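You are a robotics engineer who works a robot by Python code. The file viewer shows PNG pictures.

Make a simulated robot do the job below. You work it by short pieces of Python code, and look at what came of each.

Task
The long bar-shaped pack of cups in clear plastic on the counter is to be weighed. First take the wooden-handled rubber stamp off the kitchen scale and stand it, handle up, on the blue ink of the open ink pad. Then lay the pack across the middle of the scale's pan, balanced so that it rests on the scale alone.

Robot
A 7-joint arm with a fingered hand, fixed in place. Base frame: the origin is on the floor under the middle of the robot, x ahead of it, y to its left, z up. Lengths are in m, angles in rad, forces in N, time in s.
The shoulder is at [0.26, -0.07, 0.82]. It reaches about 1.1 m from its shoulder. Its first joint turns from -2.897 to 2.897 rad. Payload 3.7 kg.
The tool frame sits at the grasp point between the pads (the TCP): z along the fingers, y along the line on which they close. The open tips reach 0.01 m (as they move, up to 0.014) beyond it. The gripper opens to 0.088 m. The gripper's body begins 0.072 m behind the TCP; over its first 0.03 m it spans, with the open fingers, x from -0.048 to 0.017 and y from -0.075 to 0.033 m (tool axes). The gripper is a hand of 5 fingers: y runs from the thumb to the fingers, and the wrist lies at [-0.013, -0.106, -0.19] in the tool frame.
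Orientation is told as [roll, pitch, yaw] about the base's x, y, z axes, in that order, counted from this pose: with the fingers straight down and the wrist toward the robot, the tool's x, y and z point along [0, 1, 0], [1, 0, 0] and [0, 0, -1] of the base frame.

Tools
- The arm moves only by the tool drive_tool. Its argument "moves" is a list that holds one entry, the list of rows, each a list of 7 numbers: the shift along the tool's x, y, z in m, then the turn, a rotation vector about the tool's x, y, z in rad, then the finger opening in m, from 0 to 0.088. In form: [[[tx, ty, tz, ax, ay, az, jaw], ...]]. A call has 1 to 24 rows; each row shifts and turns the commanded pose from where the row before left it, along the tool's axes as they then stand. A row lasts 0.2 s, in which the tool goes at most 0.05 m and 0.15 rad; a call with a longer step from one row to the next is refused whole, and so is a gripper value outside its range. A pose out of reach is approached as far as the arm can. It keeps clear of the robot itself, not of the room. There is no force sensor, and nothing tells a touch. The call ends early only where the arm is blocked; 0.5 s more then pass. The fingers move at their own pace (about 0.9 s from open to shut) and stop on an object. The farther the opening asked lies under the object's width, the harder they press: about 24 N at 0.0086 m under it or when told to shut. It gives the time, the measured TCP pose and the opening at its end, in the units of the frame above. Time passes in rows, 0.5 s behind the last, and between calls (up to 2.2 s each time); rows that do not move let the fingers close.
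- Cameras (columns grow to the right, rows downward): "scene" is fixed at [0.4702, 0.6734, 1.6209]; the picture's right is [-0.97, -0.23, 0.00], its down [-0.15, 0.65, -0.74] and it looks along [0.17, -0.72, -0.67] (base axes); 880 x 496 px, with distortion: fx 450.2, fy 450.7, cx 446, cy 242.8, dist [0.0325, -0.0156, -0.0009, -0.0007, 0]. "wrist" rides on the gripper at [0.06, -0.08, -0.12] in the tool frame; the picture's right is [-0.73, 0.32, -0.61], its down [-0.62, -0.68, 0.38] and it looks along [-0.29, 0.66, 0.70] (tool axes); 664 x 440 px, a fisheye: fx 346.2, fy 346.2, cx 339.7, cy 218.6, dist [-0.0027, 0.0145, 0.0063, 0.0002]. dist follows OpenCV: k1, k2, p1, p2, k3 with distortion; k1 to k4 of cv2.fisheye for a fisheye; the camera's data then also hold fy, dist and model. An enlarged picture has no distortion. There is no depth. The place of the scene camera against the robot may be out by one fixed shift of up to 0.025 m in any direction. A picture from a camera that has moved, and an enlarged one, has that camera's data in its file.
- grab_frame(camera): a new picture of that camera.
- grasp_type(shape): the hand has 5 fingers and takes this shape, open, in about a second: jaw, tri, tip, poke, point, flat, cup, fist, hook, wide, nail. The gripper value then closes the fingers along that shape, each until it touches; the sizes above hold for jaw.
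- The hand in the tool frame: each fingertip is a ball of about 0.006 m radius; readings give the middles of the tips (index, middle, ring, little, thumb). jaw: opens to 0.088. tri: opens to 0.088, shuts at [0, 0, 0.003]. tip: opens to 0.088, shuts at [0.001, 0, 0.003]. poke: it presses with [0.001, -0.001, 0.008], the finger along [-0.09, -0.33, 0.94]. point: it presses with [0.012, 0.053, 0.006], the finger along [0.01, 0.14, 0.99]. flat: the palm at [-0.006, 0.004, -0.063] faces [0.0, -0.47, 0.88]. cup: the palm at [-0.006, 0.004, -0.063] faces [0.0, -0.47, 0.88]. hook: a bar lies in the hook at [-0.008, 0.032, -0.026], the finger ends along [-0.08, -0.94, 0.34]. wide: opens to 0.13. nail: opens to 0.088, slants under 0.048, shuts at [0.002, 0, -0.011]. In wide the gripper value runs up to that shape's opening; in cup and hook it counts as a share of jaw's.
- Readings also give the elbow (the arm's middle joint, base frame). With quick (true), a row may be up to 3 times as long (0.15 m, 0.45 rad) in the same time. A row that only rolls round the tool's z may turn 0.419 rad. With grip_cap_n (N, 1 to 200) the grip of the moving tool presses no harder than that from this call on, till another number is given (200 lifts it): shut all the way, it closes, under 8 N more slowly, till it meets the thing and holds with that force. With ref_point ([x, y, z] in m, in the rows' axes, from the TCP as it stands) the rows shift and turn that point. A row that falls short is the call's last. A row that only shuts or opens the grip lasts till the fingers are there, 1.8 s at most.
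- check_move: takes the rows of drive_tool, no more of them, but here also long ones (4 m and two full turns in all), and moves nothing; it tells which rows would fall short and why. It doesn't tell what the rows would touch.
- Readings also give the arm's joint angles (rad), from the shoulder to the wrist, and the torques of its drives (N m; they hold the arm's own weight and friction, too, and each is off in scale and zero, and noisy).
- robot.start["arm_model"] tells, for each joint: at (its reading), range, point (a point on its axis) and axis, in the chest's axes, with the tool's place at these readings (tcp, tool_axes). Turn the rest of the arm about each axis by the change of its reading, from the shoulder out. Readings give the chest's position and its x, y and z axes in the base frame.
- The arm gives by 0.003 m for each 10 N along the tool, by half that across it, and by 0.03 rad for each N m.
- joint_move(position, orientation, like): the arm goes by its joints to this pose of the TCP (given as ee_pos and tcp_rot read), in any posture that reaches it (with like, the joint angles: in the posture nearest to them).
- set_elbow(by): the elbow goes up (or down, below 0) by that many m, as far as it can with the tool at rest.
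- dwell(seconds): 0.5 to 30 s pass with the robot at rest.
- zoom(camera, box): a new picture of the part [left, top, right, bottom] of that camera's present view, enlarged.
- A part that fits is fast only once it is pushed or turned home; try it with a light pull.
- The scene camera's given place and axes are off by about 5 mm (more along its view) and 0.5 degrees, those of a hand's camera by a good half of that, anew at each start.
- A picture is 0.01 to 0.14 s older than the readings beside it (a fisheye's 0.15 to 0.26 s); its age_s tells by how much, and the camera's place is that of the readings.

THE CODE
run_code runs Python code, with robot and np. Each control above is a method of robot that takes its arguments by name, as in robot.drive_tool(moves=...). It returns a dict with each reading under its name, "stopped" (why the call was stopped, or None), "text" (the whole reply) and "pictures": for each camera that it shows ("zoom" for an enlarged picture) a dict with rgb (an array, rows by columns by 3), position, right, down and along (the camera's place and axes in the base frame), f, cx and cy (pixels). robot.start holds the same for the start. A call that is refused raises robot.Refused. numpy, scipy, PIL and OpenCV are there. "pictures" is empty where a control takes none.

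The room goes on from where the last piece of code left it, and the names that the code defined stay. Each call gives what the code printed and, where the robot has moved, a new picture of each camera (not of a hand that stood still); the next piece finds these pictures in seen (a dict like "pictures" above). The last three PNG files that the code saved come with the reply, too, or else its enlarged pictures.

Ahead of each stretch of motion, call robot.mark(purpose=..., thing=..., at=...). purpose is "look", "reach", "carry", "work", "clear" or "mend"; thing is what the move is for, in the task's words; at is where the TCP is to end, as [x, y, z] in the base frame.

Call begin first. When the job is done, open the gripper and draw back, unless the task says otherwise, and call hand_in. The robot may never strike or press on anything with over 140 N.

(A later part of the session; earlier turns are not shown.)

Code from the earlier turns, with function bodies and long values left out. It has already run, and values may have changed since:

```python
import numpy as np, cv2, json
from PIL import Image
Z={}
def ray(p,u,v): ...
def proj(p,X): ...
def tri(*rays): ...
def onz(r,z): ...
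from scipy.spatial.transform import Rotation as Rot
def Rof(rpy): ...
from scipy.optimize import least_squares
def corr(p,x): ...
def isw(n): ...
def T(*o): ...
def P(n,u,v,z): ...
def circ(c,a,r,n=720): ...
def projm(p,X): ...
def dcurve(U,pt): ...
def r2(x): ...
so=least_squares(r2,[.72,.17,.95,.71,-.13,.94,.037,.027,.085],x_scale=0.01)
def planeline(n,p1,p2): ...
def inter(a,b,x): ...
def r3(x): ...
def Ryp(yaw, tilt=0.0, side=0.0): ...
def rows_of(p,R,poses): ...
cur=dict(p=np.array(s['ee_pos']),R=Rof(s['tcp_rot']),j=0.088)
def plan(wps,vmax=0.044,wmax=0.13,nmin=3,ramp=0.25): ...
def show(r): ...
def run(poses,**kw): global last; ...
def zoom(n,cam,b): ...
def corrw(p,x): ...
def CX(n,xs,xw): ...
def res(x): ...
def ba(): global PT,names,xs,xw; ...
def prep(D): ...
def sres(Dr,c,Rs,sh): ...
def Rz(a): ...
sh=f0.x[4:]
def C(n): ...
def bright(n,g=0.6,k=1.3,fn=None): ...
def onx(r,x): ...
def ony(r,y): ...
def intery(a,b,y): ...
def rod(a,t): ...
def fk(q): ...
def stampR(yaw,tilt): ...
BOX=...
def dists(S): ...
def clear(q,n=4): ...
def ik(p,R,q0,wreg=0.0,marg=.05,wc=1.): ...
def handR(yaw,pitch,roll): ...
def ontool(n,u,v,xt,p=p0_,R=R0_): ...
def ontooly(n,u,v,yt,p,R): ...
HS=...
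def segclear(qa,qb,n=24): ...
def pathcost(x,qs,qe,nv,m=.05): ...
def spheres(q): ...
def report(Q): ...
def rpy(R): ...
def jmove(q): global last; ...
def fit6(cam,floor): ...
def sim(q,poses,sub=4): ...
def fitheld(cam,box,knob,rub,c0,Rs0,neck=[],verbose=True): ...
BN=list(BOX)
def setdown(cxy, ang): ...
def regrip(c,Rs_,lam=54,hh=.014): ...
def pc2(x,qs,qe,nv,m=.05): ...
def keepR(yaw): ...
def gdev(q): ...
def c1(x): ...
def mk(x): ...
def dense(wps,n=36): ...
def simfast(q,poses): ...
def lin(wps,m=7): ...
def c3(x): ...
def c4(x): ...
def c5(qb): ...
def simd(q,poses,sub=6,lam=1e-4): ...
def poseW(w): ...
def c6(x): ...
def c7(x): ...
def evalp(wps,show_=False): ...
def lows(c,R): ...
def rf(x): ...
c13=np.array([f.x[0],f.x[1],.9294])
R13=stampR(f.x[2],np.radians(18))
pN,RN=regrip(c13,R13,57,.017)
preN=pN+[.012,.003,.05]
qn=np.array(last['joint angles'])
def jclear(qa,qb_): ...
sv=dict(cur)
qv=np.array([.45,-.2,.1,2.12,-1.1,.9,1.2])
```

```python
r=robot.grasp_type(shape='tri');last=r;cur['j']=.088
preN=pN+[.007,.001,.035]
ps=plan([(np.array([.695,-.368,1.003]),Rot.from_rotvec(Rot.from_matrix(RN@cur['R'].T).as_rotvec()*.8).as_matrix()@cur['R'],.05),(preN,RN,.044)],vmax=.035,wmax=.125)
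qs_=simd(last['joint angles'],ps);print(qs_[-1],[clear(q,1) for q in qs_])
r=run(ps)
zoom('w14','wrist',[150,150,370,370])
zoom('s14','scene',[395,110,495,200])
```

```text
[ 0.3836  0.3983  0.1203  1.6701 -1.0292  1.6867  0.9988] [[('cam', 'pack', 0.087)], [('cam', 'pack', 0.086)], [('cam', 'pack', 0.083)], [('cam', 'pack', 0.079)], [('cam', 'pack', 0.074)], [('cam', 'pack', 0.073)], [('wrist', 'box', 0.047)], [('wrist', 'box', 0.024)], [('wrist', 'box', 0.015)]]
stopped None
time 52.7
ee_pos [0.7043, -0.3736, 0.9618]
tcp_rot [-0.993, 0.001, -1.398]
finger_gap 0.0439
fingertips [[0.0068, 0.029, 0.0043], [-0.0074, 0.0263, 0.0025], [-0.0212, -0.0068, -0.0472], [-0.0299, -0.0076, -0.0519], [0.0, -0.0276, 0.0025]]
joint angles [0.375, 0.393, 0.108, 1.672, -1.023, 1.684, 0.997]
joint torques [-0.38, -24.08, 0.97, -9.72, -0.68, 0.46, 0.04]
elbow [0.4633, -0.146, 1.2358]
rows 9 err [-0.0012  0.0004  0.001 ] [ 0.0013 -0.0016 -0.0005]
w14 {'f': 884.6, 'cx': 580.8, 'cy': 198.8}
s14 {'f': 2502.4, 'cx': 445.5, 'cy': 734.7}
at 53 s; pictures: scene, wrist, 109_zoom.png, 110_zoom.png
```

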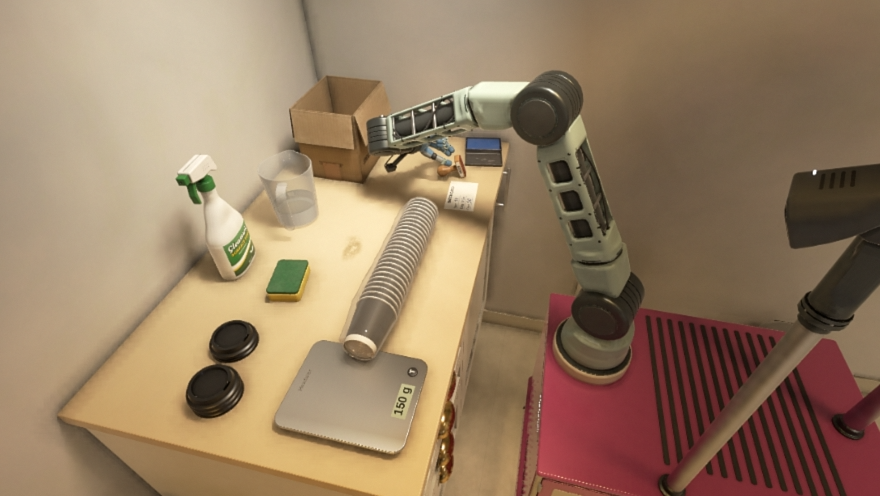

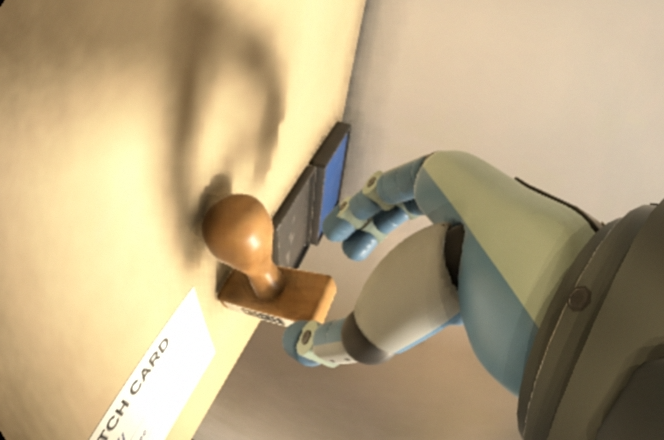

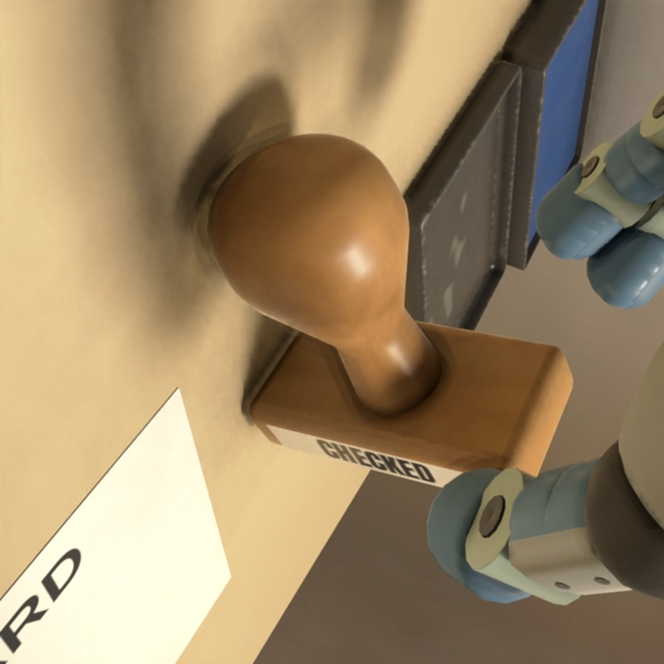

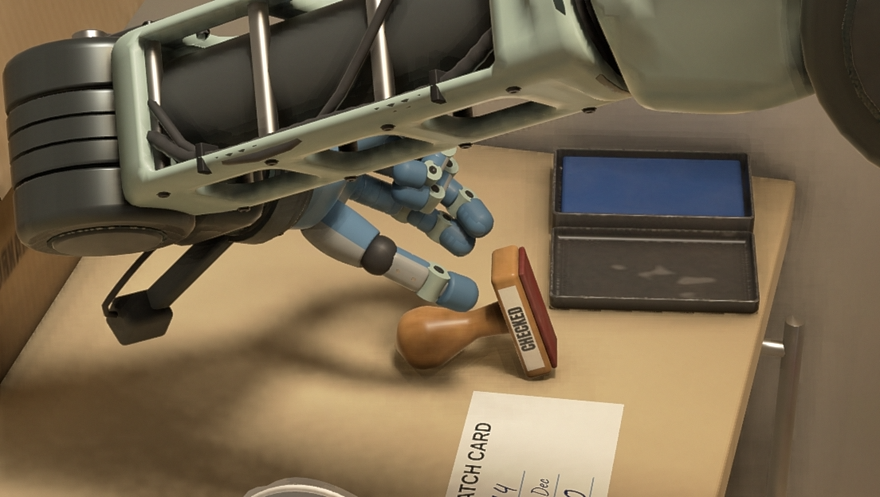

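```python
pT,RT2=np.array(last['ee_pos']),Rof(last['tcp_rot'])
c14,R14=fitheld(Z['w14'],[(430,324),(500,337),(555,347),(573,382),(555,435),(430,485),(350,465),(272,441),(250,408),(275,368)],[(209,220),(225,180),(265,146),(310,134),(355,146),(390,177),(215,255)],[],c13,R13,neck=[(358,402),(390,415),(425,398),(441,368),(432,345)])
print(c14-c13,np.degrees(Rot.from_matrix(R14@R13.T).as_rotvec()))
off=pT-cur['p'];print('reading-cmd',off)
print('neck pt',c14+.017*R14[:,2],c13+.017*R13[:,2])
for t in last['fingertips']:print(proj(C('s14'),pT+RT2@np.array(t)))
```

```text
rms 0.2965095461634864
[-0.0023 -0.0025 -0.0007] [-0.7593  0.4293  1.9299]
reading-cmd [-0.0012  0.0004  0.001 ]
neck pt [ 0.6936 -0.3775  0.9233] [ 0.6961 -0.3755  0.9241]
[462.9637 243.2011]
[475.2276 223.6914]
[401.5541 186.368 ]
[402.8233 168.8196]
[462.0935 291.8691]
at 53 s; pictures: none, as the robot has not moved
```

```python
pN2=np.array([.6975,-.3766,.9248])
ps=plan([(pN2,RN,.04)],vmax=.015)
ps+=[(pN2,RN,.04),(pN2,RN,0.)]
r=run(ps,grip_cap_n=6)
zoom('w15','wrist',[215,180,415,380])
zoom('s15','scene',[415,135,485,195])
```

```text
stopped None
time 55.7
ee_pos [0.6975, -0.3768, 0.9247]
tcp_rot [-0.993, 0.001, -1.398]
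finger_gap 0.01
fingertips [[0.0083, 0.0067, 0.0041], [-0.0067, 0.0099, 0.0026], [-0.0213, -0.0068, -0.0504], [-0.0302, -0.0074, -0.0548], [0.0005, -0.0138, 0.0019]]
joint angles [0.377, 0.414, 0.099, 1.735, -1.023, 1.63, 1.063]
joint torques [-0.11, -24.32, 0.53, -9.53, -0.62, 0.64, -0.06]
elbow [0.4722, -0.1506, 1.2292]
rows 5 err [ 0.     -0.0002 -0.0001] [ 0.0013 -0.0016 -0.0005]
w15 {'f': 1026.4, 'cx': 418.5, 'cy': 120.9}
s15 {'f': 3753.6, 'cx': 406.7, 'cy': 895.2}
at 56 s; pictures: scene, wrist, 113_zoom.png, 114_zoom.png
```

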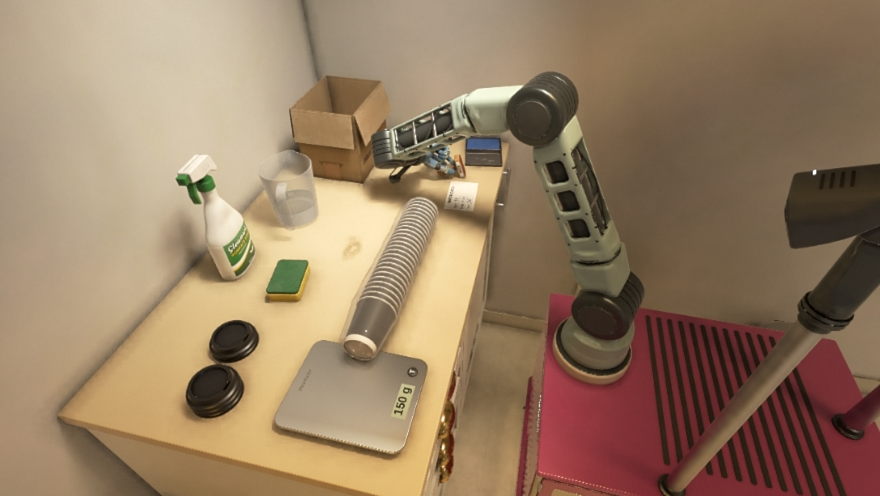

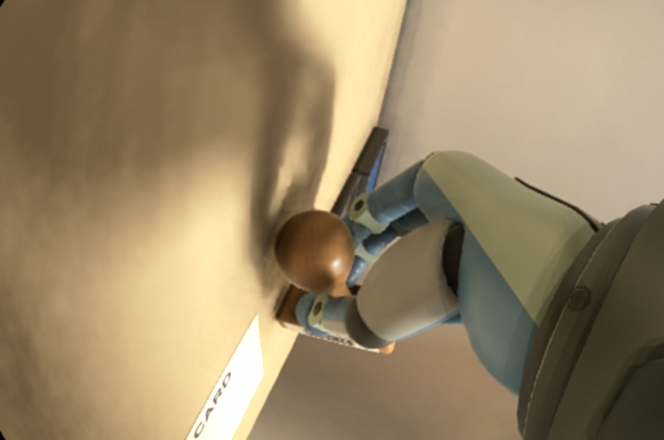

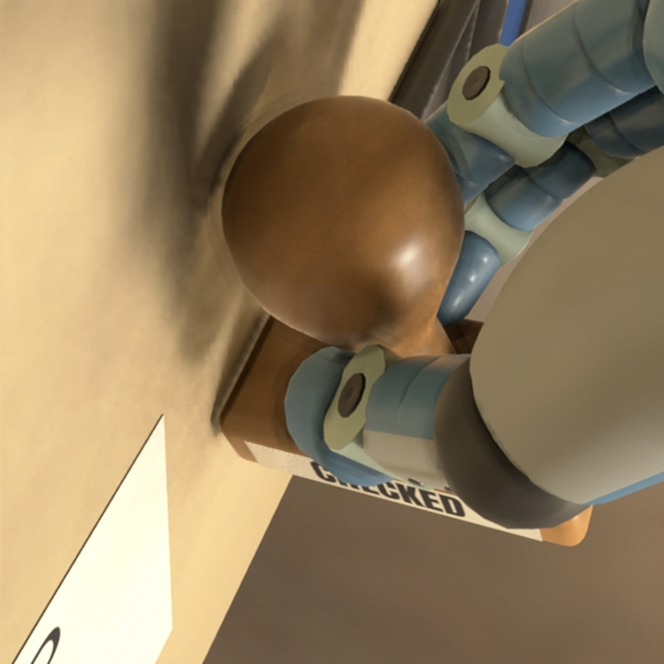

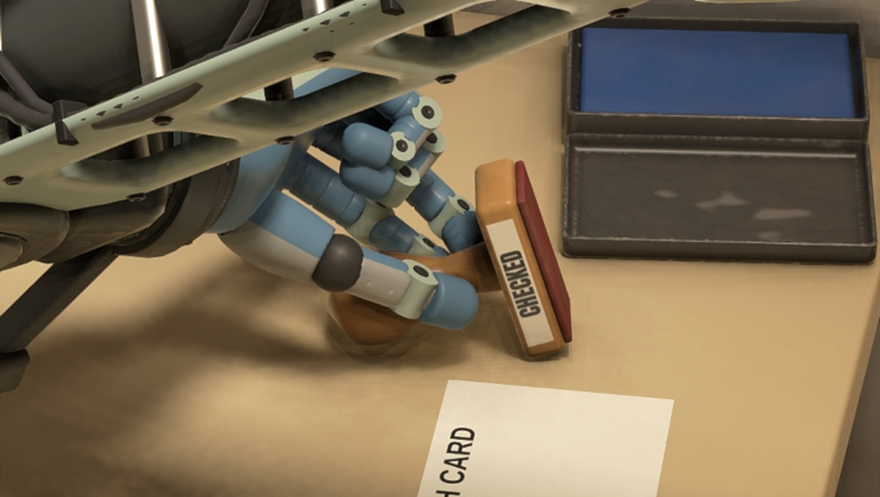

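```python
pT,RT2=np.array(last['ee_pos']),Rof(last['tcp_rot'])
c15,R15=fitheld(Z['w15'],[(268,318),(245,365),(221,420),(245,457),(330,480),(430,508),(560,544),(588,520)],[(223,205),(240,155),(290,110),(350,96),(405,110),(445,150),(235,265),(275,315)],[],c13,R13)
print(c15-c13,np.degrees(Rot.from_matrix(R15@R13.T).as_rotvec()))
Dr=prep(dict(box={'s15':[(476,175),(488,162),(510,160),(477,215),(500,285),(523,351),(540,356),(562,347)]},knob={'s15':[(340,325),(372,343)]},neck={}))
Drw=dict(box=[ray(Z['w15'],*p) for p in[(268,318),(245,365),(221,420),(245,457),(330,480),(430,508),(560,544),(588,520)]],knob=[ray(Z['w15'],*p) for p in[(223,205),(240,155),(290,110),(350,96),(405,110),(445,150),(235,265),(275,315)]],neck=[])
f=least_squares(lambda x:np.r_[sres(Dr,c13+x[:3],Rot.from_rotvec(x[3:6]).as_matrix()@R13,sh),sres(Drw,c13+x[:3]+x[6:],Rot.from_rotvec(x[3:6]).as_matrix()@R13,sh),x[6:]/.006],np.zeros(9),x_scale=.01);print(f.x,np.degrees(f.x[3:6]),np.sqrt(np.mean(f.fun**2)))
cH=RT2.T@(c13+f.x[:3]-pT);RsH=RT2.T@Rot.from_rotvec(f.x[3:6]).as_matrix()@R13;print(cH,RsH)
for i in(0,1,4):print(RsH.T@(np.array(last['fingertips'][i])-cH))
def upright(cxyz,ang):  # u (block end near the hand) points to 180+ang
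    a=np.radians(180+ang);u=np.array([np.cos(a),np.sin(a),0]);h=np.array([0,0,1.]);Rs_=np.array([u,np.cross(h,u),h]).T
    R=Rs_@RsH.T;return np.array(cxyz)-R@cH,R
inkc=np.mean([PT[k] for k in('padFarL','padFarR','padNearL','padNearR')],axis=0);print(inkc,np.degrees(np.arctan2(*(PT['padFarL']-PT['padFarR']+PT['padNearL']-PT['padNearR'])[[1,0]])))
HS.update({'itip':(.008,.014,.003,.0075),'mtip':(-.007,.016,.003,.0075),'iDIP':(.009,.022,-.007,.008),'mPIP':(-.008,.039,-.025,.009)});HN=list(HS);HP=np.array([HS[k] for k in HN])
for ang in(0,4,8):
    pF,RF=upright([inkc[0],inkc[1]+.004,.913+.016],ang)
    q,e,er=ik(pF,RF,np.array([1.,0,0,2.,1.,.5,-.5]),wc=.2);print(ang,pF,np.degrees(rpy(RF)),q.round(2),clear(q,6))
pH,RH=upright([inkc[0]+.003,inkc[1]+.03,.913+.016+.025],4)
rv=Rot.from_matrix(RH@cur['R'].T).as_rotvec();Rm=lambda t:Rot.from_rotvec(rv*t).as_matrix()@cur['R']
ps=plan([(cur['p']+[-.002,0,.022],Rm(.04),0.),(np.array([.675,-.41,.978]),Rm(.5),0.),(pH,RH,0.)],vmax=.03,wmax=.125,ramp=.2)
qs_=simd(last['joint angles'],ps);print(len(ps),simd(last['joint angles'],ps,lam=1e-2)[-1])
for q_,p_ in zip(qs_,ps):
    cc=p_[0]+p_[1]@cH;Rr=p_[1]@RsH
    print(p_[0].round(3),q_.round(2),clear(q_,2),round(min((cc+Rr@[sx*.0304,0,-.016*k])[2] for sx in(1,-1) for k in(0,1)),3))
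```

```text
rms 0.14831370649269038
[-0.0011 -0.0025  0.0005] [-0.0378 -0.5042  3.7372]
[ 0.0017 -0.0036 -0.0007  0.0008 -0.014   0.0569 -0.0031  0.0011  0.0009] [ 0.0471 -0.8024  3.2577] 0.34408230159832986
[-0.0123  0.0023  0.0115] [[-0.6389  0.0288  0.7687]
 [-0.0198  0.9984 -0.0539]
 [-0.769  -0.0497 -0.6373]]
[-0.0076  0.0053  0.0203]
[0.0031 0.0082 0.0095]
[-0.0005 -0.0152  0.0168]
[ 0.6351 -0.548   0.9163] 10.580450794199022
0 [ 0.6341 -0.5426  0.9459] [ 50.3388   3.0887 -88.8626] [ 1.04  0.08 -0.01  2.14  1.78  0.27 -0.81] [('mPIP', 'wall', 0.011), ('mtip', 'pad', 0.012), ('lPIP', 'pad', 0.013), ('iPIP', 'wall', 0.017), ('iMCP', 'wall', 0.019), ('ttip', 'pad', 0.019)]
4 [ 0.634  -0.5427  0.9459] [ 50.3388   3.0887 -84.8626] [ 1.05  0.1  -0.02  2.13  1.68  0.35 -0.76] [('mPIP', 'wall', 0.01), ('mtip', 'pad', 0.012), ('lPIP', 'pad', 0.013), ('iMCP', 'wall', 0.016), ('mMCP', 'wall', 0.016), ('iPIP', 'wall', 0.016)]
8 [ 0.6339 -0.5427  0.9459] [ 50.3388   3.0887 -80.8626] [ 1.06  0.11 -0.03  2.11  1.6   0.42 -0.74] [('mPIP', 'wall', 0.008), ('mtip', 'pad', 0.012), ('mMCP', 'wall', 0.012), ('lPIP', 'pad', 0.013), ('iMCP', 'wall', 0.013), ('rMCP', 'wall', 0.013)]
18 [ 0.6796  0.0271 -0.3626  2.1385  1.5346  0.3235 -0.5845]
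[ 0.697 -0.377  0.933] [ 0.38  0.4   0.1   1.73 -1.02  1.63  1.06] [('itip', 'top', 0.016), ('iDIP', 'top', 0.02)] 0.907
[ 0.695 -0.377  0.947] [ 0.39  0.37  0.1   1.72 -1.    1.61  1.06] [('itip', 'top', 0.03), ('wrist', 'box', 0.033)] 0.92
[ 0.693 -0.377  0.955] [ 0.41  0.32  0.11  1.73 -0.96  1.55  1.09] [('itip', 'top', 0.039), ('iDIP', 'pad', 0.041)] 0.926
[ 0.69  -0.38   0.963] [ 0.43  0.27  0.11  1.75 -0.92  1.47  1.12] [('itip', 'pad', 0.045), ('iDIP', 'pad', 0.046)] 0.931
[ 0.687 -0.384  0.968] [ 0.46  0.22  0.11  1.77 -0.87  1.38  1.15] [('itip', 'pad', 0.047), ('iDIP', 'pad', 0.05)] 0.933
[ 0.685 -0.39   0.973] [ 0.49  0.18  0.1   1.79 -0.83  1.28  1.18] [('itip', 'pad', 0.048), ('mtip', 'pad', 0.052)] 0.934
[ 0.682 -0.396  0.976] [ 0.52  0.13  0.09  1.82 -0.78  1.17  1.21] [('itip', 'pad', 0.049), ('mtip', 'pad', 0.052)] 0.934
[ 0.679 -0.402  0.977] [ 0.55  0.09  0.08  1.86 -0.74  1.06  1.23] [('itip', 'pad', 0.049), ('mtip', 'pad', 0.051)] 0.934
[ 0.675 -0.409  0.978] [ 0.58  0.05  0.06  1.9  -0.69  0.94  1.25] [('itip', 'pad', 0.049), ('mtip', 'pad', 0.05)] 0.933
[ 0.671 -0.417  0.978] [ 0.61  0.02  0.03  1.94 -0.63  0.81  1.25] [('mtip', 'pad', 0.049), ('itip', 'pad', 0.05)] 0.933
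[ 0.667 -0.428  0.978] [ 0.64 -0.01  0.    1.98 -0.56  0.68  1.24] [('mtip', 'pad', 0.048), ('itip', 'pad', 0.051)] 0.933
[ 0.663 -0.44   0.978] [ 0.67 -0.03 -0.03  2.02 -0.46  0.55  1.19] [('mtip', 'pad', 0.047), ('itip', 'pad', 0.051)] 0.933
[ 0.658 -0.454  0.977] [ 0.7  -0.03 -0.08  2.05 -0.3   0.42  1.08] [('mtip', 'pad', 0.045), ('ttip', 'pad', 0.049)] 0.934
[ 0.652 -0.47   0.976] [ 0.7  -0.03 -0.15  2.08 -0.01  0.3   0.84] [('mtip', 'pad', 0.044), ('ttip', 'pad', 0.048)] 0.935
[ 0.647 -0.487  0.975] [ 0.67 -0.02 -0.25  2.11  0.55  0.22  0.32] [('mtip', 'pad', 0.042), ('ttip', 'pad', 0.047)] 0.936
[ 0.642 -0.502  0.973] [ 0.67 -0.   -0.31  2.13  1.14  0.24 -0.24] [('mtip', 'pad', 0.04), ('lPIP', 'pad', 0.045)] 0.937
[ 0.639 -0.512  0.972] [ 0.69  0.02 -0.33  2.14  1.44  0.29 -0.5 ] [('mtip', 'pad', 0.038), ('lPIP', 'pad', 0.04)] 0.938
[ 0.637 -0.517  0.971] [ 0.71  0.03 -0.34  2.14  1.55  0.32 -0.6 ] [('mPIP', 'wall', 0.036), ('mtip', 'pad', 0.037)] 0.938
at 56 s; pictures: none, as the robot has not moved
```

```python
pH,RH=upright([inkc[0]+.002,inkc[1]+.025,.913+.016+.022],6)
rv=Rot.from_matrix(RH@cur['R'].T).as_rotvec();Rm=lambda t:Rot.from_rotvec(rv*t).as_matrix()@cur['R']
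ps=plan([(cur['p']+[-.002,0,.022],Rm(.04),0.),(np.array([.678,-.415,.976]),Rm(.5),0.),(pH,RH,0.)],vmax=.022,wmax=.115,ramp=.22);print(len(ps))
robot.mark(purpose='carry',thing='wooden-handled rubber stamp',at=[.634,-.545,.946])
r=run(ps)
zoom('w16','wrist',[215,180,415,380])
zoom('s16','scene',[450,110,520,170])
```

```text
21
stopped None
time 60.9
ee_pos [0.6372, -0.5228, 0.9667]
tcp_rot [0.88, 0.055, -1.451]
finger_gap 0.0101
fingertips [[0.0084, 0.0067, 0.0038], [-0.0078, 0.0097, 0.0027], [-0.0206, -0.0053, -0.0536], [-0.0303, -0.006, -0.0589], [-0.0004, -0.0129, 0.0013]]
joint angles [0.787, 0.044, -0.274, 2.129, 1.546, 0.367, -0.621]
joint torques [-0.17, -14.5, 0.34, -10.45, 0.31, 0.25, -0.07]
elbow [0.2971, -0.1194, 1.2843]
rows 21 err [ 0.0012 -0.0011 -0.0012] [ 0.0013 -0.0013 -0.0049]
w16 {'f': 1026.4, 'cx': 418.5, 'cy': 120.9}
s16 {'f': 3753.6, 'cx': 115.2, 'cy': 1102.2}
at 61 s; pictures: scene, wrist, 117_zoom.png, 118_zoom.png
```

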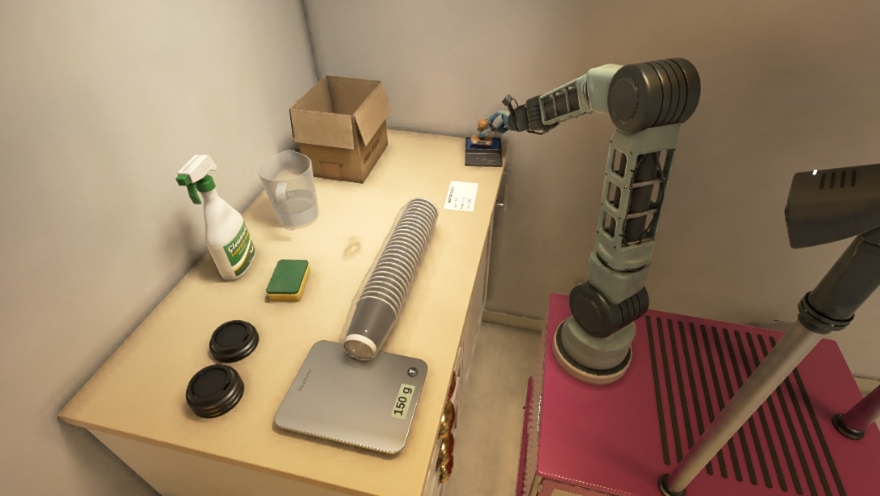

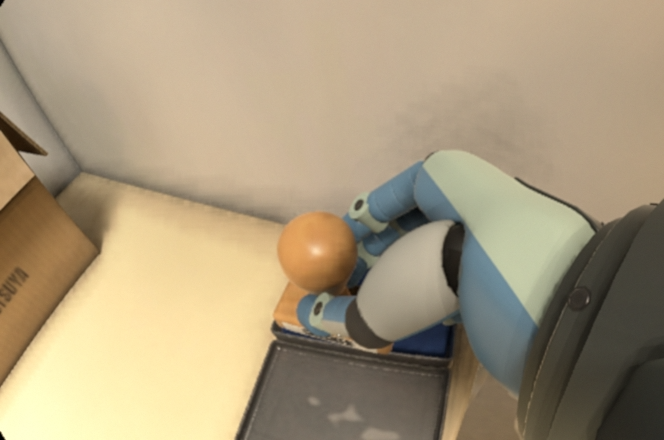

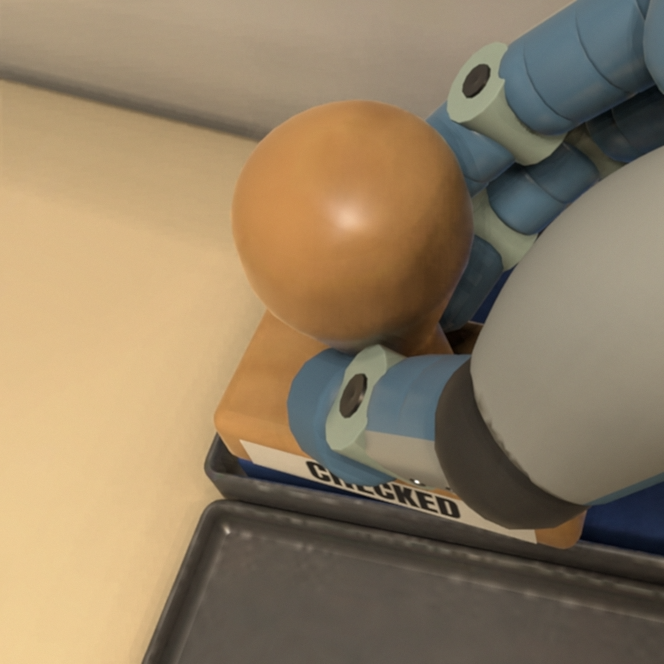

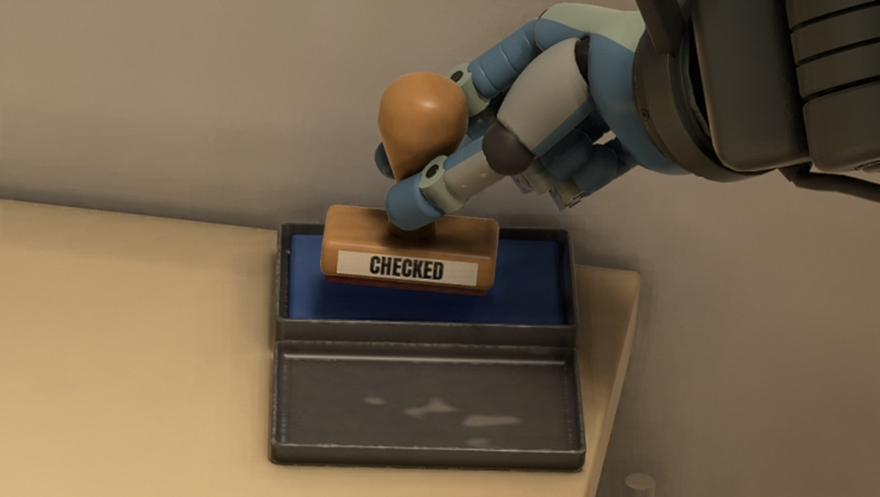

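```python
pT,RT2=np.array(last['ee_pos']),Rof(last['tcp_rot'])
c0_,R0s=pT+RT2@cH,RT2@RsH
Dr=prep(dict(box={'s16':[(332,206),(380,208),(470,217),(497,224),(498,250),(493,283),(324,235),(321,268)]},knob={'s16':[(378,115),(390,85),(423,72),(455,84),(468,115)]},neck={}))
Drw=dict(box=[ray(Z['w16'],*p) for p in[(265,313),(240,362),(215,420),(238,456),(325,480),(430,510),(558,548),(584,520)]],knob=[ray(Z['w16'],*p) for p in[(233,215),(250,160),(298,115),(360,100),(412,114),(452,153),(245,272),(285,323)]],neck=[])
f=least_squares(lambda x:np.r_[sres(Dr,c0_+x[:3],Rot.from_rotvec(x[3:6]).as_matrix()@R0s,sh),sres(Drw,c0_+x[:3]+x[6:],Rot.from_rotvec(x[3:6]).as_matrix()@R0s,sh),x[6:]/.005,x[:3]/.005],np.zeros(9),x_scale=.01);print(f.x,np.degrees(f.x[3:6]),np.sqrt(np.mean(f.fun**2)))
c16=c0_+f.x[:3];R16=Rot.from_rotvec(f.x[3:6]).as_matrix()@R0s;print(c16,R16)
print('ink corner',T(('w3pad',153,265),('pad',313,130),('wpad',415,203)),T(('pad',541,136),('wpad',427,448)))
print('pad corners now',onz(ray(Z['w16'],205,463),.9163),onz(ray(seen['wrist'],450,362),.9163),PT['padNearL'],PT['padNearR'])
print('counter far edge',onz(ray(Z['w16'],0,80),.901),onz(ray(Z['w16'],255,141),.901))
```

```text
[-0.001   0.0022 -0.0016 -0.0081 -0.0406  0.0041  0.0008  0.001  -0.0002] [-0.4613 -2.328   0.235 ] 0.2542080970536521
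[ 0.6373 -0.5218  0.9482] [[-0.9937  0.1036 -0.0419]
 [-0.104  -0.9946  0.0067]
 [-0.041   0.011   0.9991]]
ink corner (array([ 0.6887, -0.5689,  0.915 ]), [0.0007497121950223284, 0.00028249401877801164, 0.0007132025962844363]) (array([ 0.5914, -0.5873,  0.9144]), [0.00037370361358185045, 0.00037370361358196174])
pad corners now [ 0.6832 -0.5059  0.9163] [ 0.5789 -0.5215  0.9163] [ 0.6811 -0.5043  0.9164] [ 0.5763 -0.5236  0.9161]
counter far edge [ 0.8306 -0.5945  0.901 ] [ 0.7324 -0.5943  0.901 ]
at 61 s; pictures: none, as the robot has not moved
```

```python
cH=cur['R'].T@(c16-cur['p']);RsH=cur['R'].T@R16
pF,RF=upright([.636,-.5445,.914+.016-.0005],6.5);print(pF,np.degrees(rpy(RF)))
ps=plan([(pF+[0,.001,.011],RF,0.),(pF,RF,0.)],vmax=.011)
qs_=simd(last['joint angles'],ps);print([clear(q,2) for q in qs_[-2:]])
robot.mark(purpose='carry',thing='wooden-handled rubber stamp',at=list(map(float,pF)))
r=run(ps)
zoom('s17','scene',[455,115,515,170])
zoom('w17','wrist',[215,180,415,380])
```

```text
[ 0.6355 -0.5445  0.9493] [ 47.9982   3.7658 -82.4613]
[[('mPIP', 'wall', 0.007), ('mMCP', 'wall', 0.012)], [('mPIP', 'wall', 0.007), ('mMCP', 'wall', 0.012)]]
stopped None
time 62.7
ee_pos [0.6355, -0.5442, 0.9492]
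tcp_rot [0.84, 0.068, -1.437]
finger_gap 0.0108
fingertips [[0.0084, 0.0067, 0.0038], [-0.0078, 0.0097, 0.0027], [-0.0211, -0.0041, -0.0552], [-0.0312, -0.0045, -0.0589], [-0.0004, -0.0143, 0.0016]]
joint angles [0.806, 0.106, -0.291, 2.086, 1.48, 0.4, -0.595]
joint torques [-0.01, -15.85, -0.08, -10.6, 0.29, 0.27, 0.01]
elbow [0.311, -0.1424, 1.2825]
rows 4 err [ 0.      0.0003 -0.0001] [ 0.0026 -0.0019  0.0021]
s17 {'f': 4096.9, 'cx': 85.2, 'cy': 1157.5}
w17 {'f': 1026.4, 'cx': 418.5, 'cy': 120.9}
at 63 s; pictures: scene, wrist, 121_zoom.png, 122_zoom.png
```

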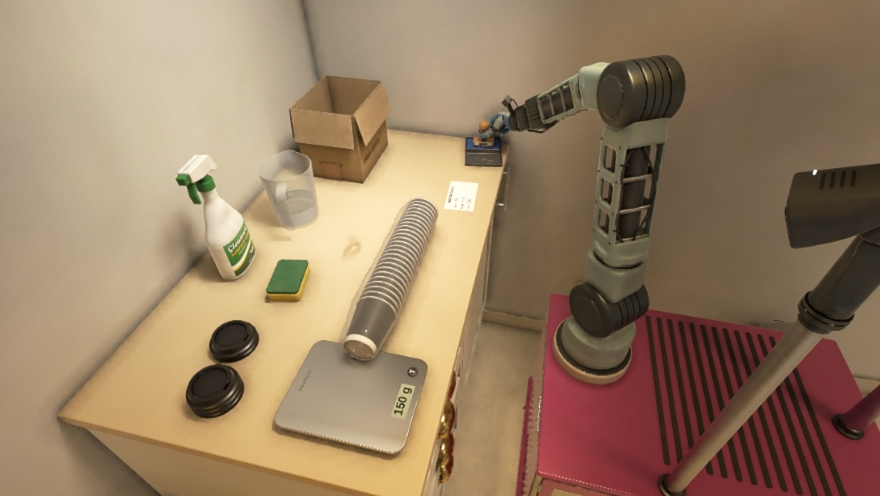

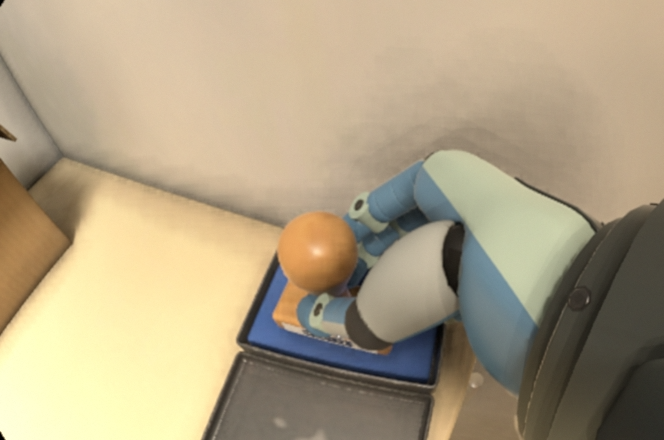

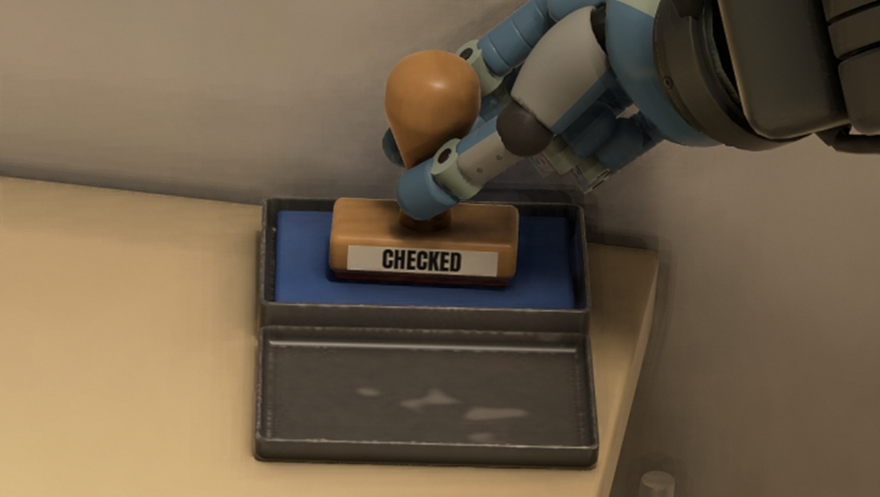

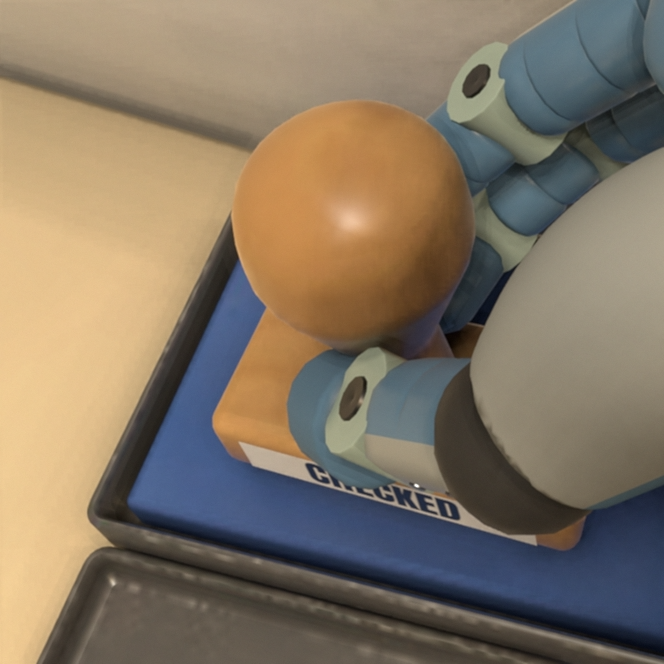

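```python
CC={n:C(n) for n in ('pend','pfar','wpack','wpack2','pack')}
so=least_squares(r2,so.x,x_scale=0.01);A,B=so.x[:3],so.x[3:6];ax=(A-B)/np.linalg.norm(A-B);E=A+ax*so.x[8]
print(so.x,ax,E,B,(E+B)/2)
ed=[P('scale',*uv,.9207) for uv in [(340,67),(640,127),(680,165),(610,410),(560,440),(200,353),(175,320),(300,90)]];print(np.array(ed))
zoom('s17pack','scene',[310,180,480,380])
print(np.abs(cv2.GaussianBlur(Z['s17pack']['rgb'].astype(float)/Z['s17pack']['rgb'].mean(),(0,0),1)-cv2.GaussianBlur(Z['pack']['rgb'].astype(float)/Z['pack']['rgb'].mean(),(0,0),1))[30:450,300:560].mean())
gy=.047;gc=B+ax*(gy-B[1])/ax[1];print(gc)
RP=Rot.from_euler('x',np.arctan2(ax[2],ax[1])).as_matrix()@Ryp(np.degrees(np.arctan2(-ax[0],ax[1])))
preP=gc+[0,.004,.085]
pF_=cur['p'].copy();RF_=cur['R'].copy();rv=Rot.from_matrix(RP@RF_.T).as_rotvec();Rm=lambda t:Rot.from_rotvec(rv*t).as_matrix()@RF_
wps=[(pF_+[-.022,.0,.012],RF_,.034),(pF_+[-.045,.012,.05],Rm(.03),.034),(np.array([.61,-.40,1.07]),Rm(.3),.06),(np.array([.70,-.06,1.07]),Rm(.9),.088),(preP,RP,.088)]
ps=plan(wps,vmax=.047,wmax=.135,ramp=.25);qs_=simd(last['joint angles'],ps);print(len(ps))
knobc=np.array([.636,-.5445,.9735])
for q_,p_ in zip(qs_,ps):
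    S,N=spheres(q_);print(p_[0].round(3),round(p_[2],3),q_.round(2),clear(q_,1),(np.linalg.norm(S[:,:3]-knobc,axis=1)-S[:,3]-.016).min().round(3))
```

```text
[ 0.7211  0.1755  0.9517  0.7217 -0.1501  0.9408  0.0388  0.028   0.0896] [-0.0018  0.9994  0.0333] [0.721  0.265  0.9547] [ 0.7217 -0.1501  0.9408] [0.7213 0.0574 0.9477]
[[0.8015 0.2363 0.9207]
 [0.6285 0.2372 0.9207]
 [0.6017 0.2549 0.9207]
 [0.6007 0.3865 0.9207]
 [0.6189 0.4046 0.9207]
 [0.798  0.4034 0.9207]
 [0.8177 0.3911 0.9207]
 [0.8165 0.2553 0.9207]]
s17pack {'f': 1123.2, 'cx': 566.5, 'cy': 156.2}
0.009520707770384466
[0.7214 0.047  0.9474]
19
[ 0.626 -0.545  0.953] 0.018 [ 0.81  0.09 -0.3   2.09  1.46  0.41 -0.59] [('mPIP', 'wall', 0.007)] -0.002
[ 0.609 -0.544  0.965] 0.034 [ 0.83  0.07 -0.32  2.09  1.39  0.43 -0.53] [('mPIP', 'wall', 0.007)] -0.001
[ 0.593 -0.537  0.99 ] 0.034 [ 0.83  0.02 -0.33  2.08  1.25  0.47 -0.44] [('mPIP', 'wall', 0.014)] 0.015
[ 0.592 -0.513  1.021] 0.037 [ 0.82 -0.05 -0.32  2.06  1.08  0.51 -0.33] [('mPIP', 'wall', 0.037)] 0.037
[ 0.597 -0.475  1.047] 0.045 [ 0.81 -0.12 -0.28  2.06  0.94  0.55 -0.28] [('rMCP', 'wall', 0.073)] 0.07
[ 0.604 -0.434  1.065] 0.054 [ 0.79 -0.18 -0.23  2.06  0.84  0.58 -0.26] [('lMCP', 'wall', 0.11)] 0.106
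[ 0.612 -0.392  1.07 ] 0.061 [ 0.77 -0.24 -0.18  2.08  0.77  0.6  -0.27] [('mtip', 'pad', 0.141)] 0.136
[ 0.621 -0.35   1.07 ] 0.066 [ 0.74 -0.28 -0.13  2.11  0.71  0.62 -0.29] [('mtip', 'pad', 0.154)] 0.165
[ 0.631 -0.308  1.07 ] 0.071 [ 0.72 -0.31 -0.07  2.12  0.66  0.63 -0.3 ] [('ttip', 'pack', 0.153)] 0.196
[ 0.643 -0.266  1.07 ] 0.076 [ 0.69 -0.33  0.    2.12  0.61  0.65 -0.3 ] [('ttip', 'pack', 0.118)] 0.232
[ 0.656 -0.223  1.07 ] 0.08 [ 0.67 -0.35  0.08  2.12  0.55  0.67 -0.29] [('ttip', 'pack', 0.086)] 0.273
[ 0.669 -0.178  1.07 ] 0.083 [ 0.65 -0.35  0.17  2.1   0.49  0.69 -0.27] [('ttip', 'pack', 0.064)] 0.317
[ 0.682 -0.133  1.07 ] 0.086 [ 0.63 -0.35  0.26  2.08  0.44  0.71 -0.24] [('ttip', 'pack', 0.059)] 0.364
[ 0.694 -0.088  1.07 ] 0.088 [ 0.62 -0.34  0.36  2.05  0.38  0.73 -0.2 ] [('ttip', 'pack', 0.058)] 0.412
[ 0.704 -0.042  1.068] 0.088 [ 0.61 -0.32  0.47  2.02  0.33  0.74 -0.13] [('ttip', 'pack', 0.056)] 0.459
[ 0.711 -0.004  1.057] 0.088 [ 0.62 -0.3   0.57  2.01  0.28  0.73 -0.07] [('ttip', 'pack', 0.046)] 0.496
[0.716 0.023 1.045] 0.088 [ 0.62 -0.29  0.65  2.01  0.24  0.71 -0.02] [('ttip', 'pack', 0.034)] 0.522
[0.72  0.041 1.037] 0.088 [ 0.63 -0.27  0.71  2.01  0.2   0.69  0.02] [('ttip', 'pack', 0.026)] 0.54
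[0.721 0.051 1.032] 0.088 [ 0.64 -0.26  0.74  2.01  0.19  0.69  0.05] [('ttip', 'pack', 0.021)] 0.549
at 63 s; pictures: 124_zoom.png
```

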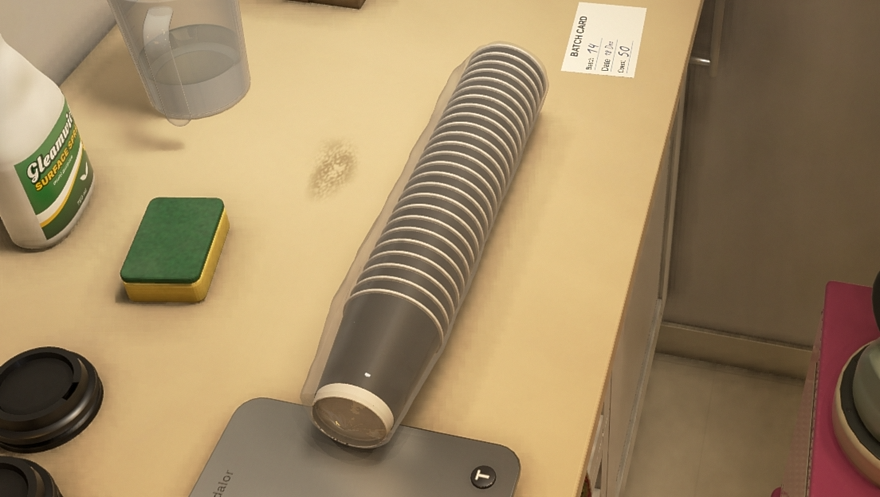

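```python
robot.mark(purpose='clear',thing='wooden-handled rubber stamp',at=list(map(float,pF_+[-.04,.006,.03])))
ps=[(pF_,RF_,.034),(pF_,RF_,.034),(pF_+[-.008,-.0005,.003],RF_,.034),(pF_+[-.021,-.001,.009],RF_,.034),(pF_+[-.036,.002,.022],RF_,.034),(pF_+[-.044,.012,.04],RF_,.034)]
r=run(ps)
zoom('s18','scene',[455,110,520,172])
```

```text
stopped None
time 65.2
ee_pos [0.592, -0.5321, 0.9898]
tcp_rot [0.84, 0.069, -1.438]
finger_gap 0.0338
fingertips [[0.0077, 0.0229, 0.003], [-0.0068, 0.0232, 0.0027], [-0.0207, -0.0063, -0.0455], [-0.0311, -0.0071, -0.0527], [-0.0002, -0.0227, 0.0026]]
joint angles [0.826, -0.002, -0.33, 2.098, 1.244, 0.452, -0.4]
joint torques [-0.28, -12.62, 0.36, -10.99, 0.32, 0.06, -0.05]
elbow [0.2775, -0.1056, 1.2829]
rows 6 err [0.0005 0.0004 0.0005] [ 0.0035 -0.0018  0.0011]
s18 {'f': 3631.0, 'cx': 105.4, 'cy': 1066.2}
at 65 s; pictures: scene, wrist, 126_zoom.png
```

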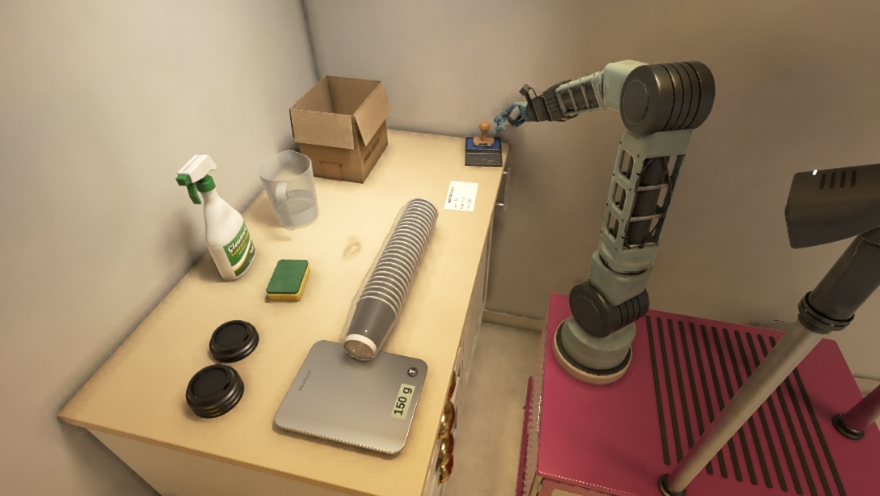

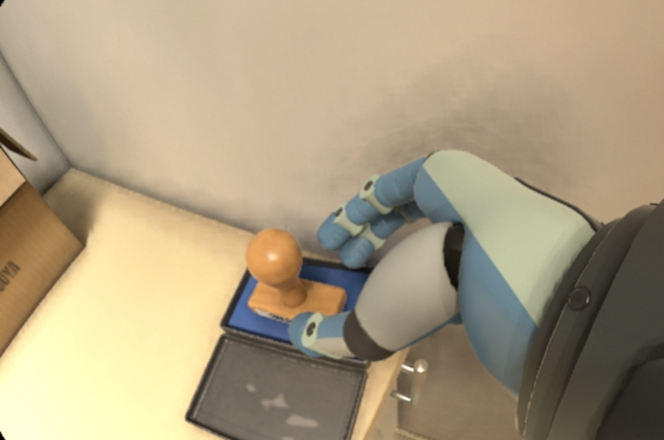

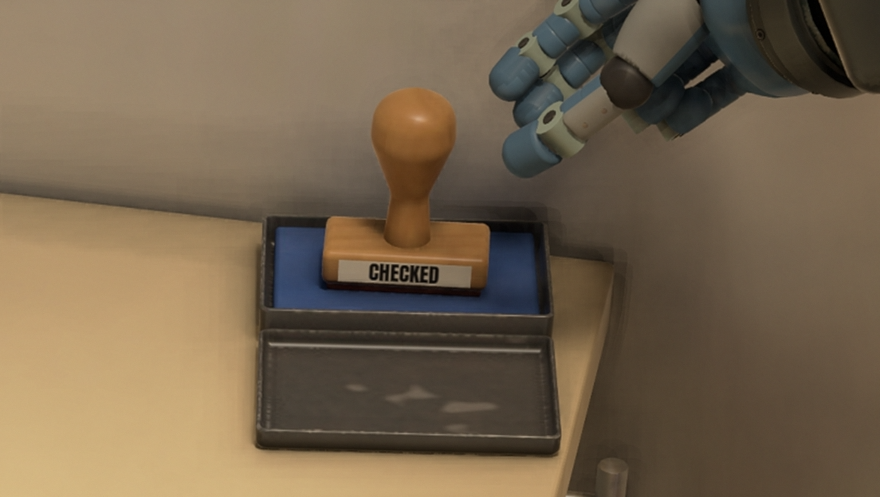

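```python
wps=[(np.array([.594,-.49,1.04]),Rm(.1),.04),(np.array([.615,-.38,1.07]),Rm(.33),.06),(np.array([.70,-.06,1.065]),Rm(.9),.088),(preP,RP,.088)]
ps=plan(wps,vmax=.047,wmax=.135,ramp=.22);qs_=simd(last['joint angles'],ps);print(len(ps),qs_[-1],min((clear(q,1)[0] for q in qs_),key=lambda z:z[2]))
robot.mark(purpose='reach',thing='pack of cups in clear plastic',at=list(map(float,gc)))
r=run(ps)
r=robot.grasp_type(shape='wide');last=r;cur['j']=.13;show(r)
zoom('s19','scene',[330,170,470,310])
```

```text
18 [ 0.6354 -0.2608  0.7388  2.0067  0.1822  0.6875  0.0517] ('ttip', 'pack', 0.021)
stopped None
time 69.8
ee_pos [0.7192, 0.05, 1.0319]
tcp_rot [0.037, 0.002, -0.001]
finger_gap 0.088
fingertips [[0.0072, 0.0501, 0.0021], [-0.0067, 0.0504, 0.0027], [-0.0207, -0.0063, -0.0455], [-0.0311, -0.0071, -0.0527], [0.0005, -0.0499, 0.0008]]
joint angles [0.693, -0.279, 0.773, 2.005, 0.23, 0.696, 0.012]
joint torques [-0.59, -1.29, -1.96, -10.74, 0.14, -0.58, -0.08]
elbow [0.2027, 0.019, 1.2777]
rows 18 err [-0.0022 -0.001  -0.0005] [ 0.0037  0.0021 -0.0028]
stopped None
time 70.7
ee_pos [0.7192, 0.05, 1.0319]
tcp_rot [0.037, 0.002, -0.001]
finger_gap 0.1284
fingertips [[0.0053, 0.0695, -0.0114], [-0.0094, 0.0693, -0.0101], [-0.025, 0.0629, -0.0087], [-0.0385, 0.06, -0.0268], [-0.0007, -0.0708, -0.0129]]
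joint angles [0.691, -0.279, 0.773, 2.005, 0.23, 0.696, 0.012]
joint torques [-0.07, -1.83, -2.02, -11.36, 0.1, -0.64, -0.04]
elbow [0.2027, 0.019, 1.2777]
s19 {'f': 1602.8, 'cx': 603.1, 'cy': 258.5}
at 71 s; pictures: scene, wrist, 130_zoom.png
```

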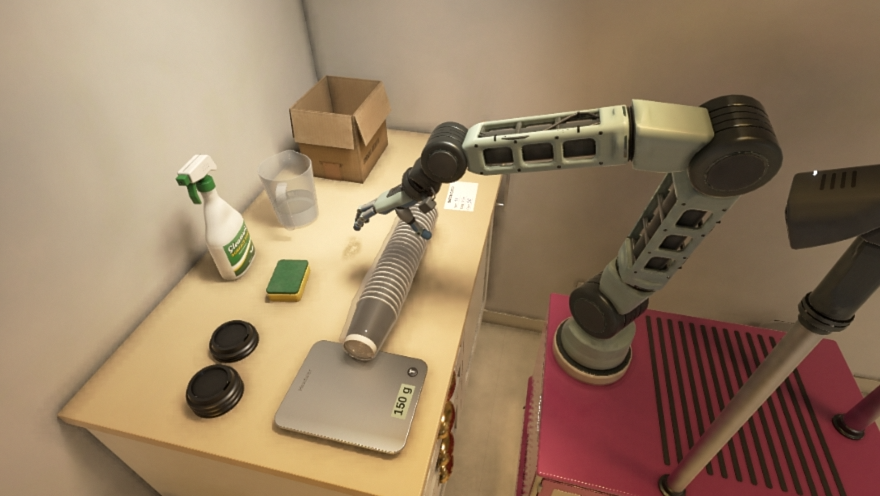

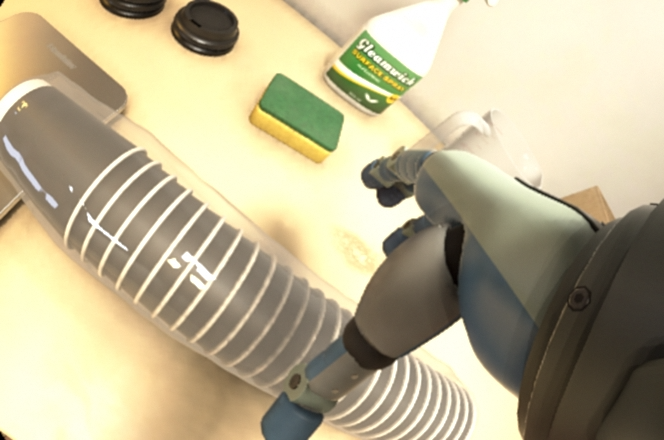

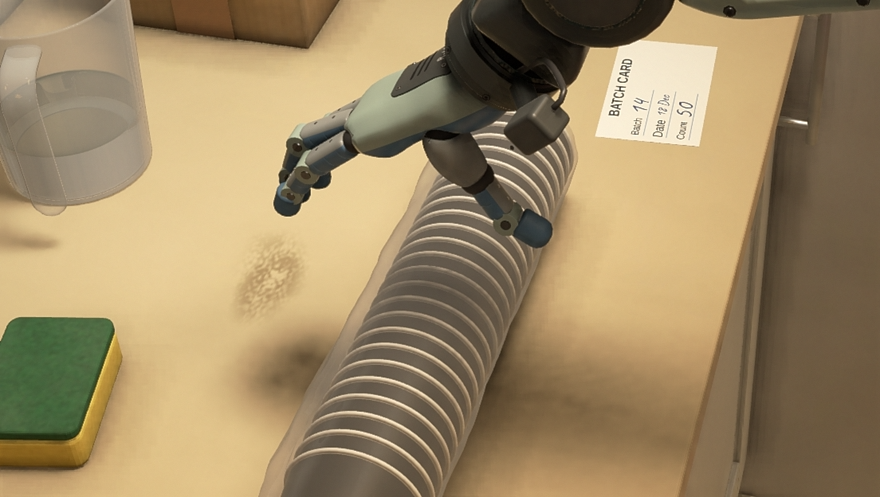

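```python
Z['w19']=seen['wrist']
im=cv2.resize(Z['w19']['rgb'],None,fx=2,fy=2)
for c_ in (A,B,gc):
    U=np.array([proj(Z['w19'],X) for X in circ(c_,ax,so.x[6],90)])*2+.5
    cv2.polylines(im,[U.astype(np.int32)],True,(255,0,0),1)
Image.fromarray(im).save('ov.png')
im=cv2.resize(Z['w12f']['rgb'][70:230,30:190],None,fx=4,fy=4,interpolation=cv2.INTER_CUBIC)
U=(np.array([proj(Z['w12f'],X) for X in circ(B,ax,so.x[6],90)])-[30,70])*4+1.5
cv2.polylines(im,[U.astype(np.int32)],True,(255,0,0),1);Image.fromarray(im).save('ov2.png')
```

```text
at 71 s; pictures: ov.png, ov2.png
```

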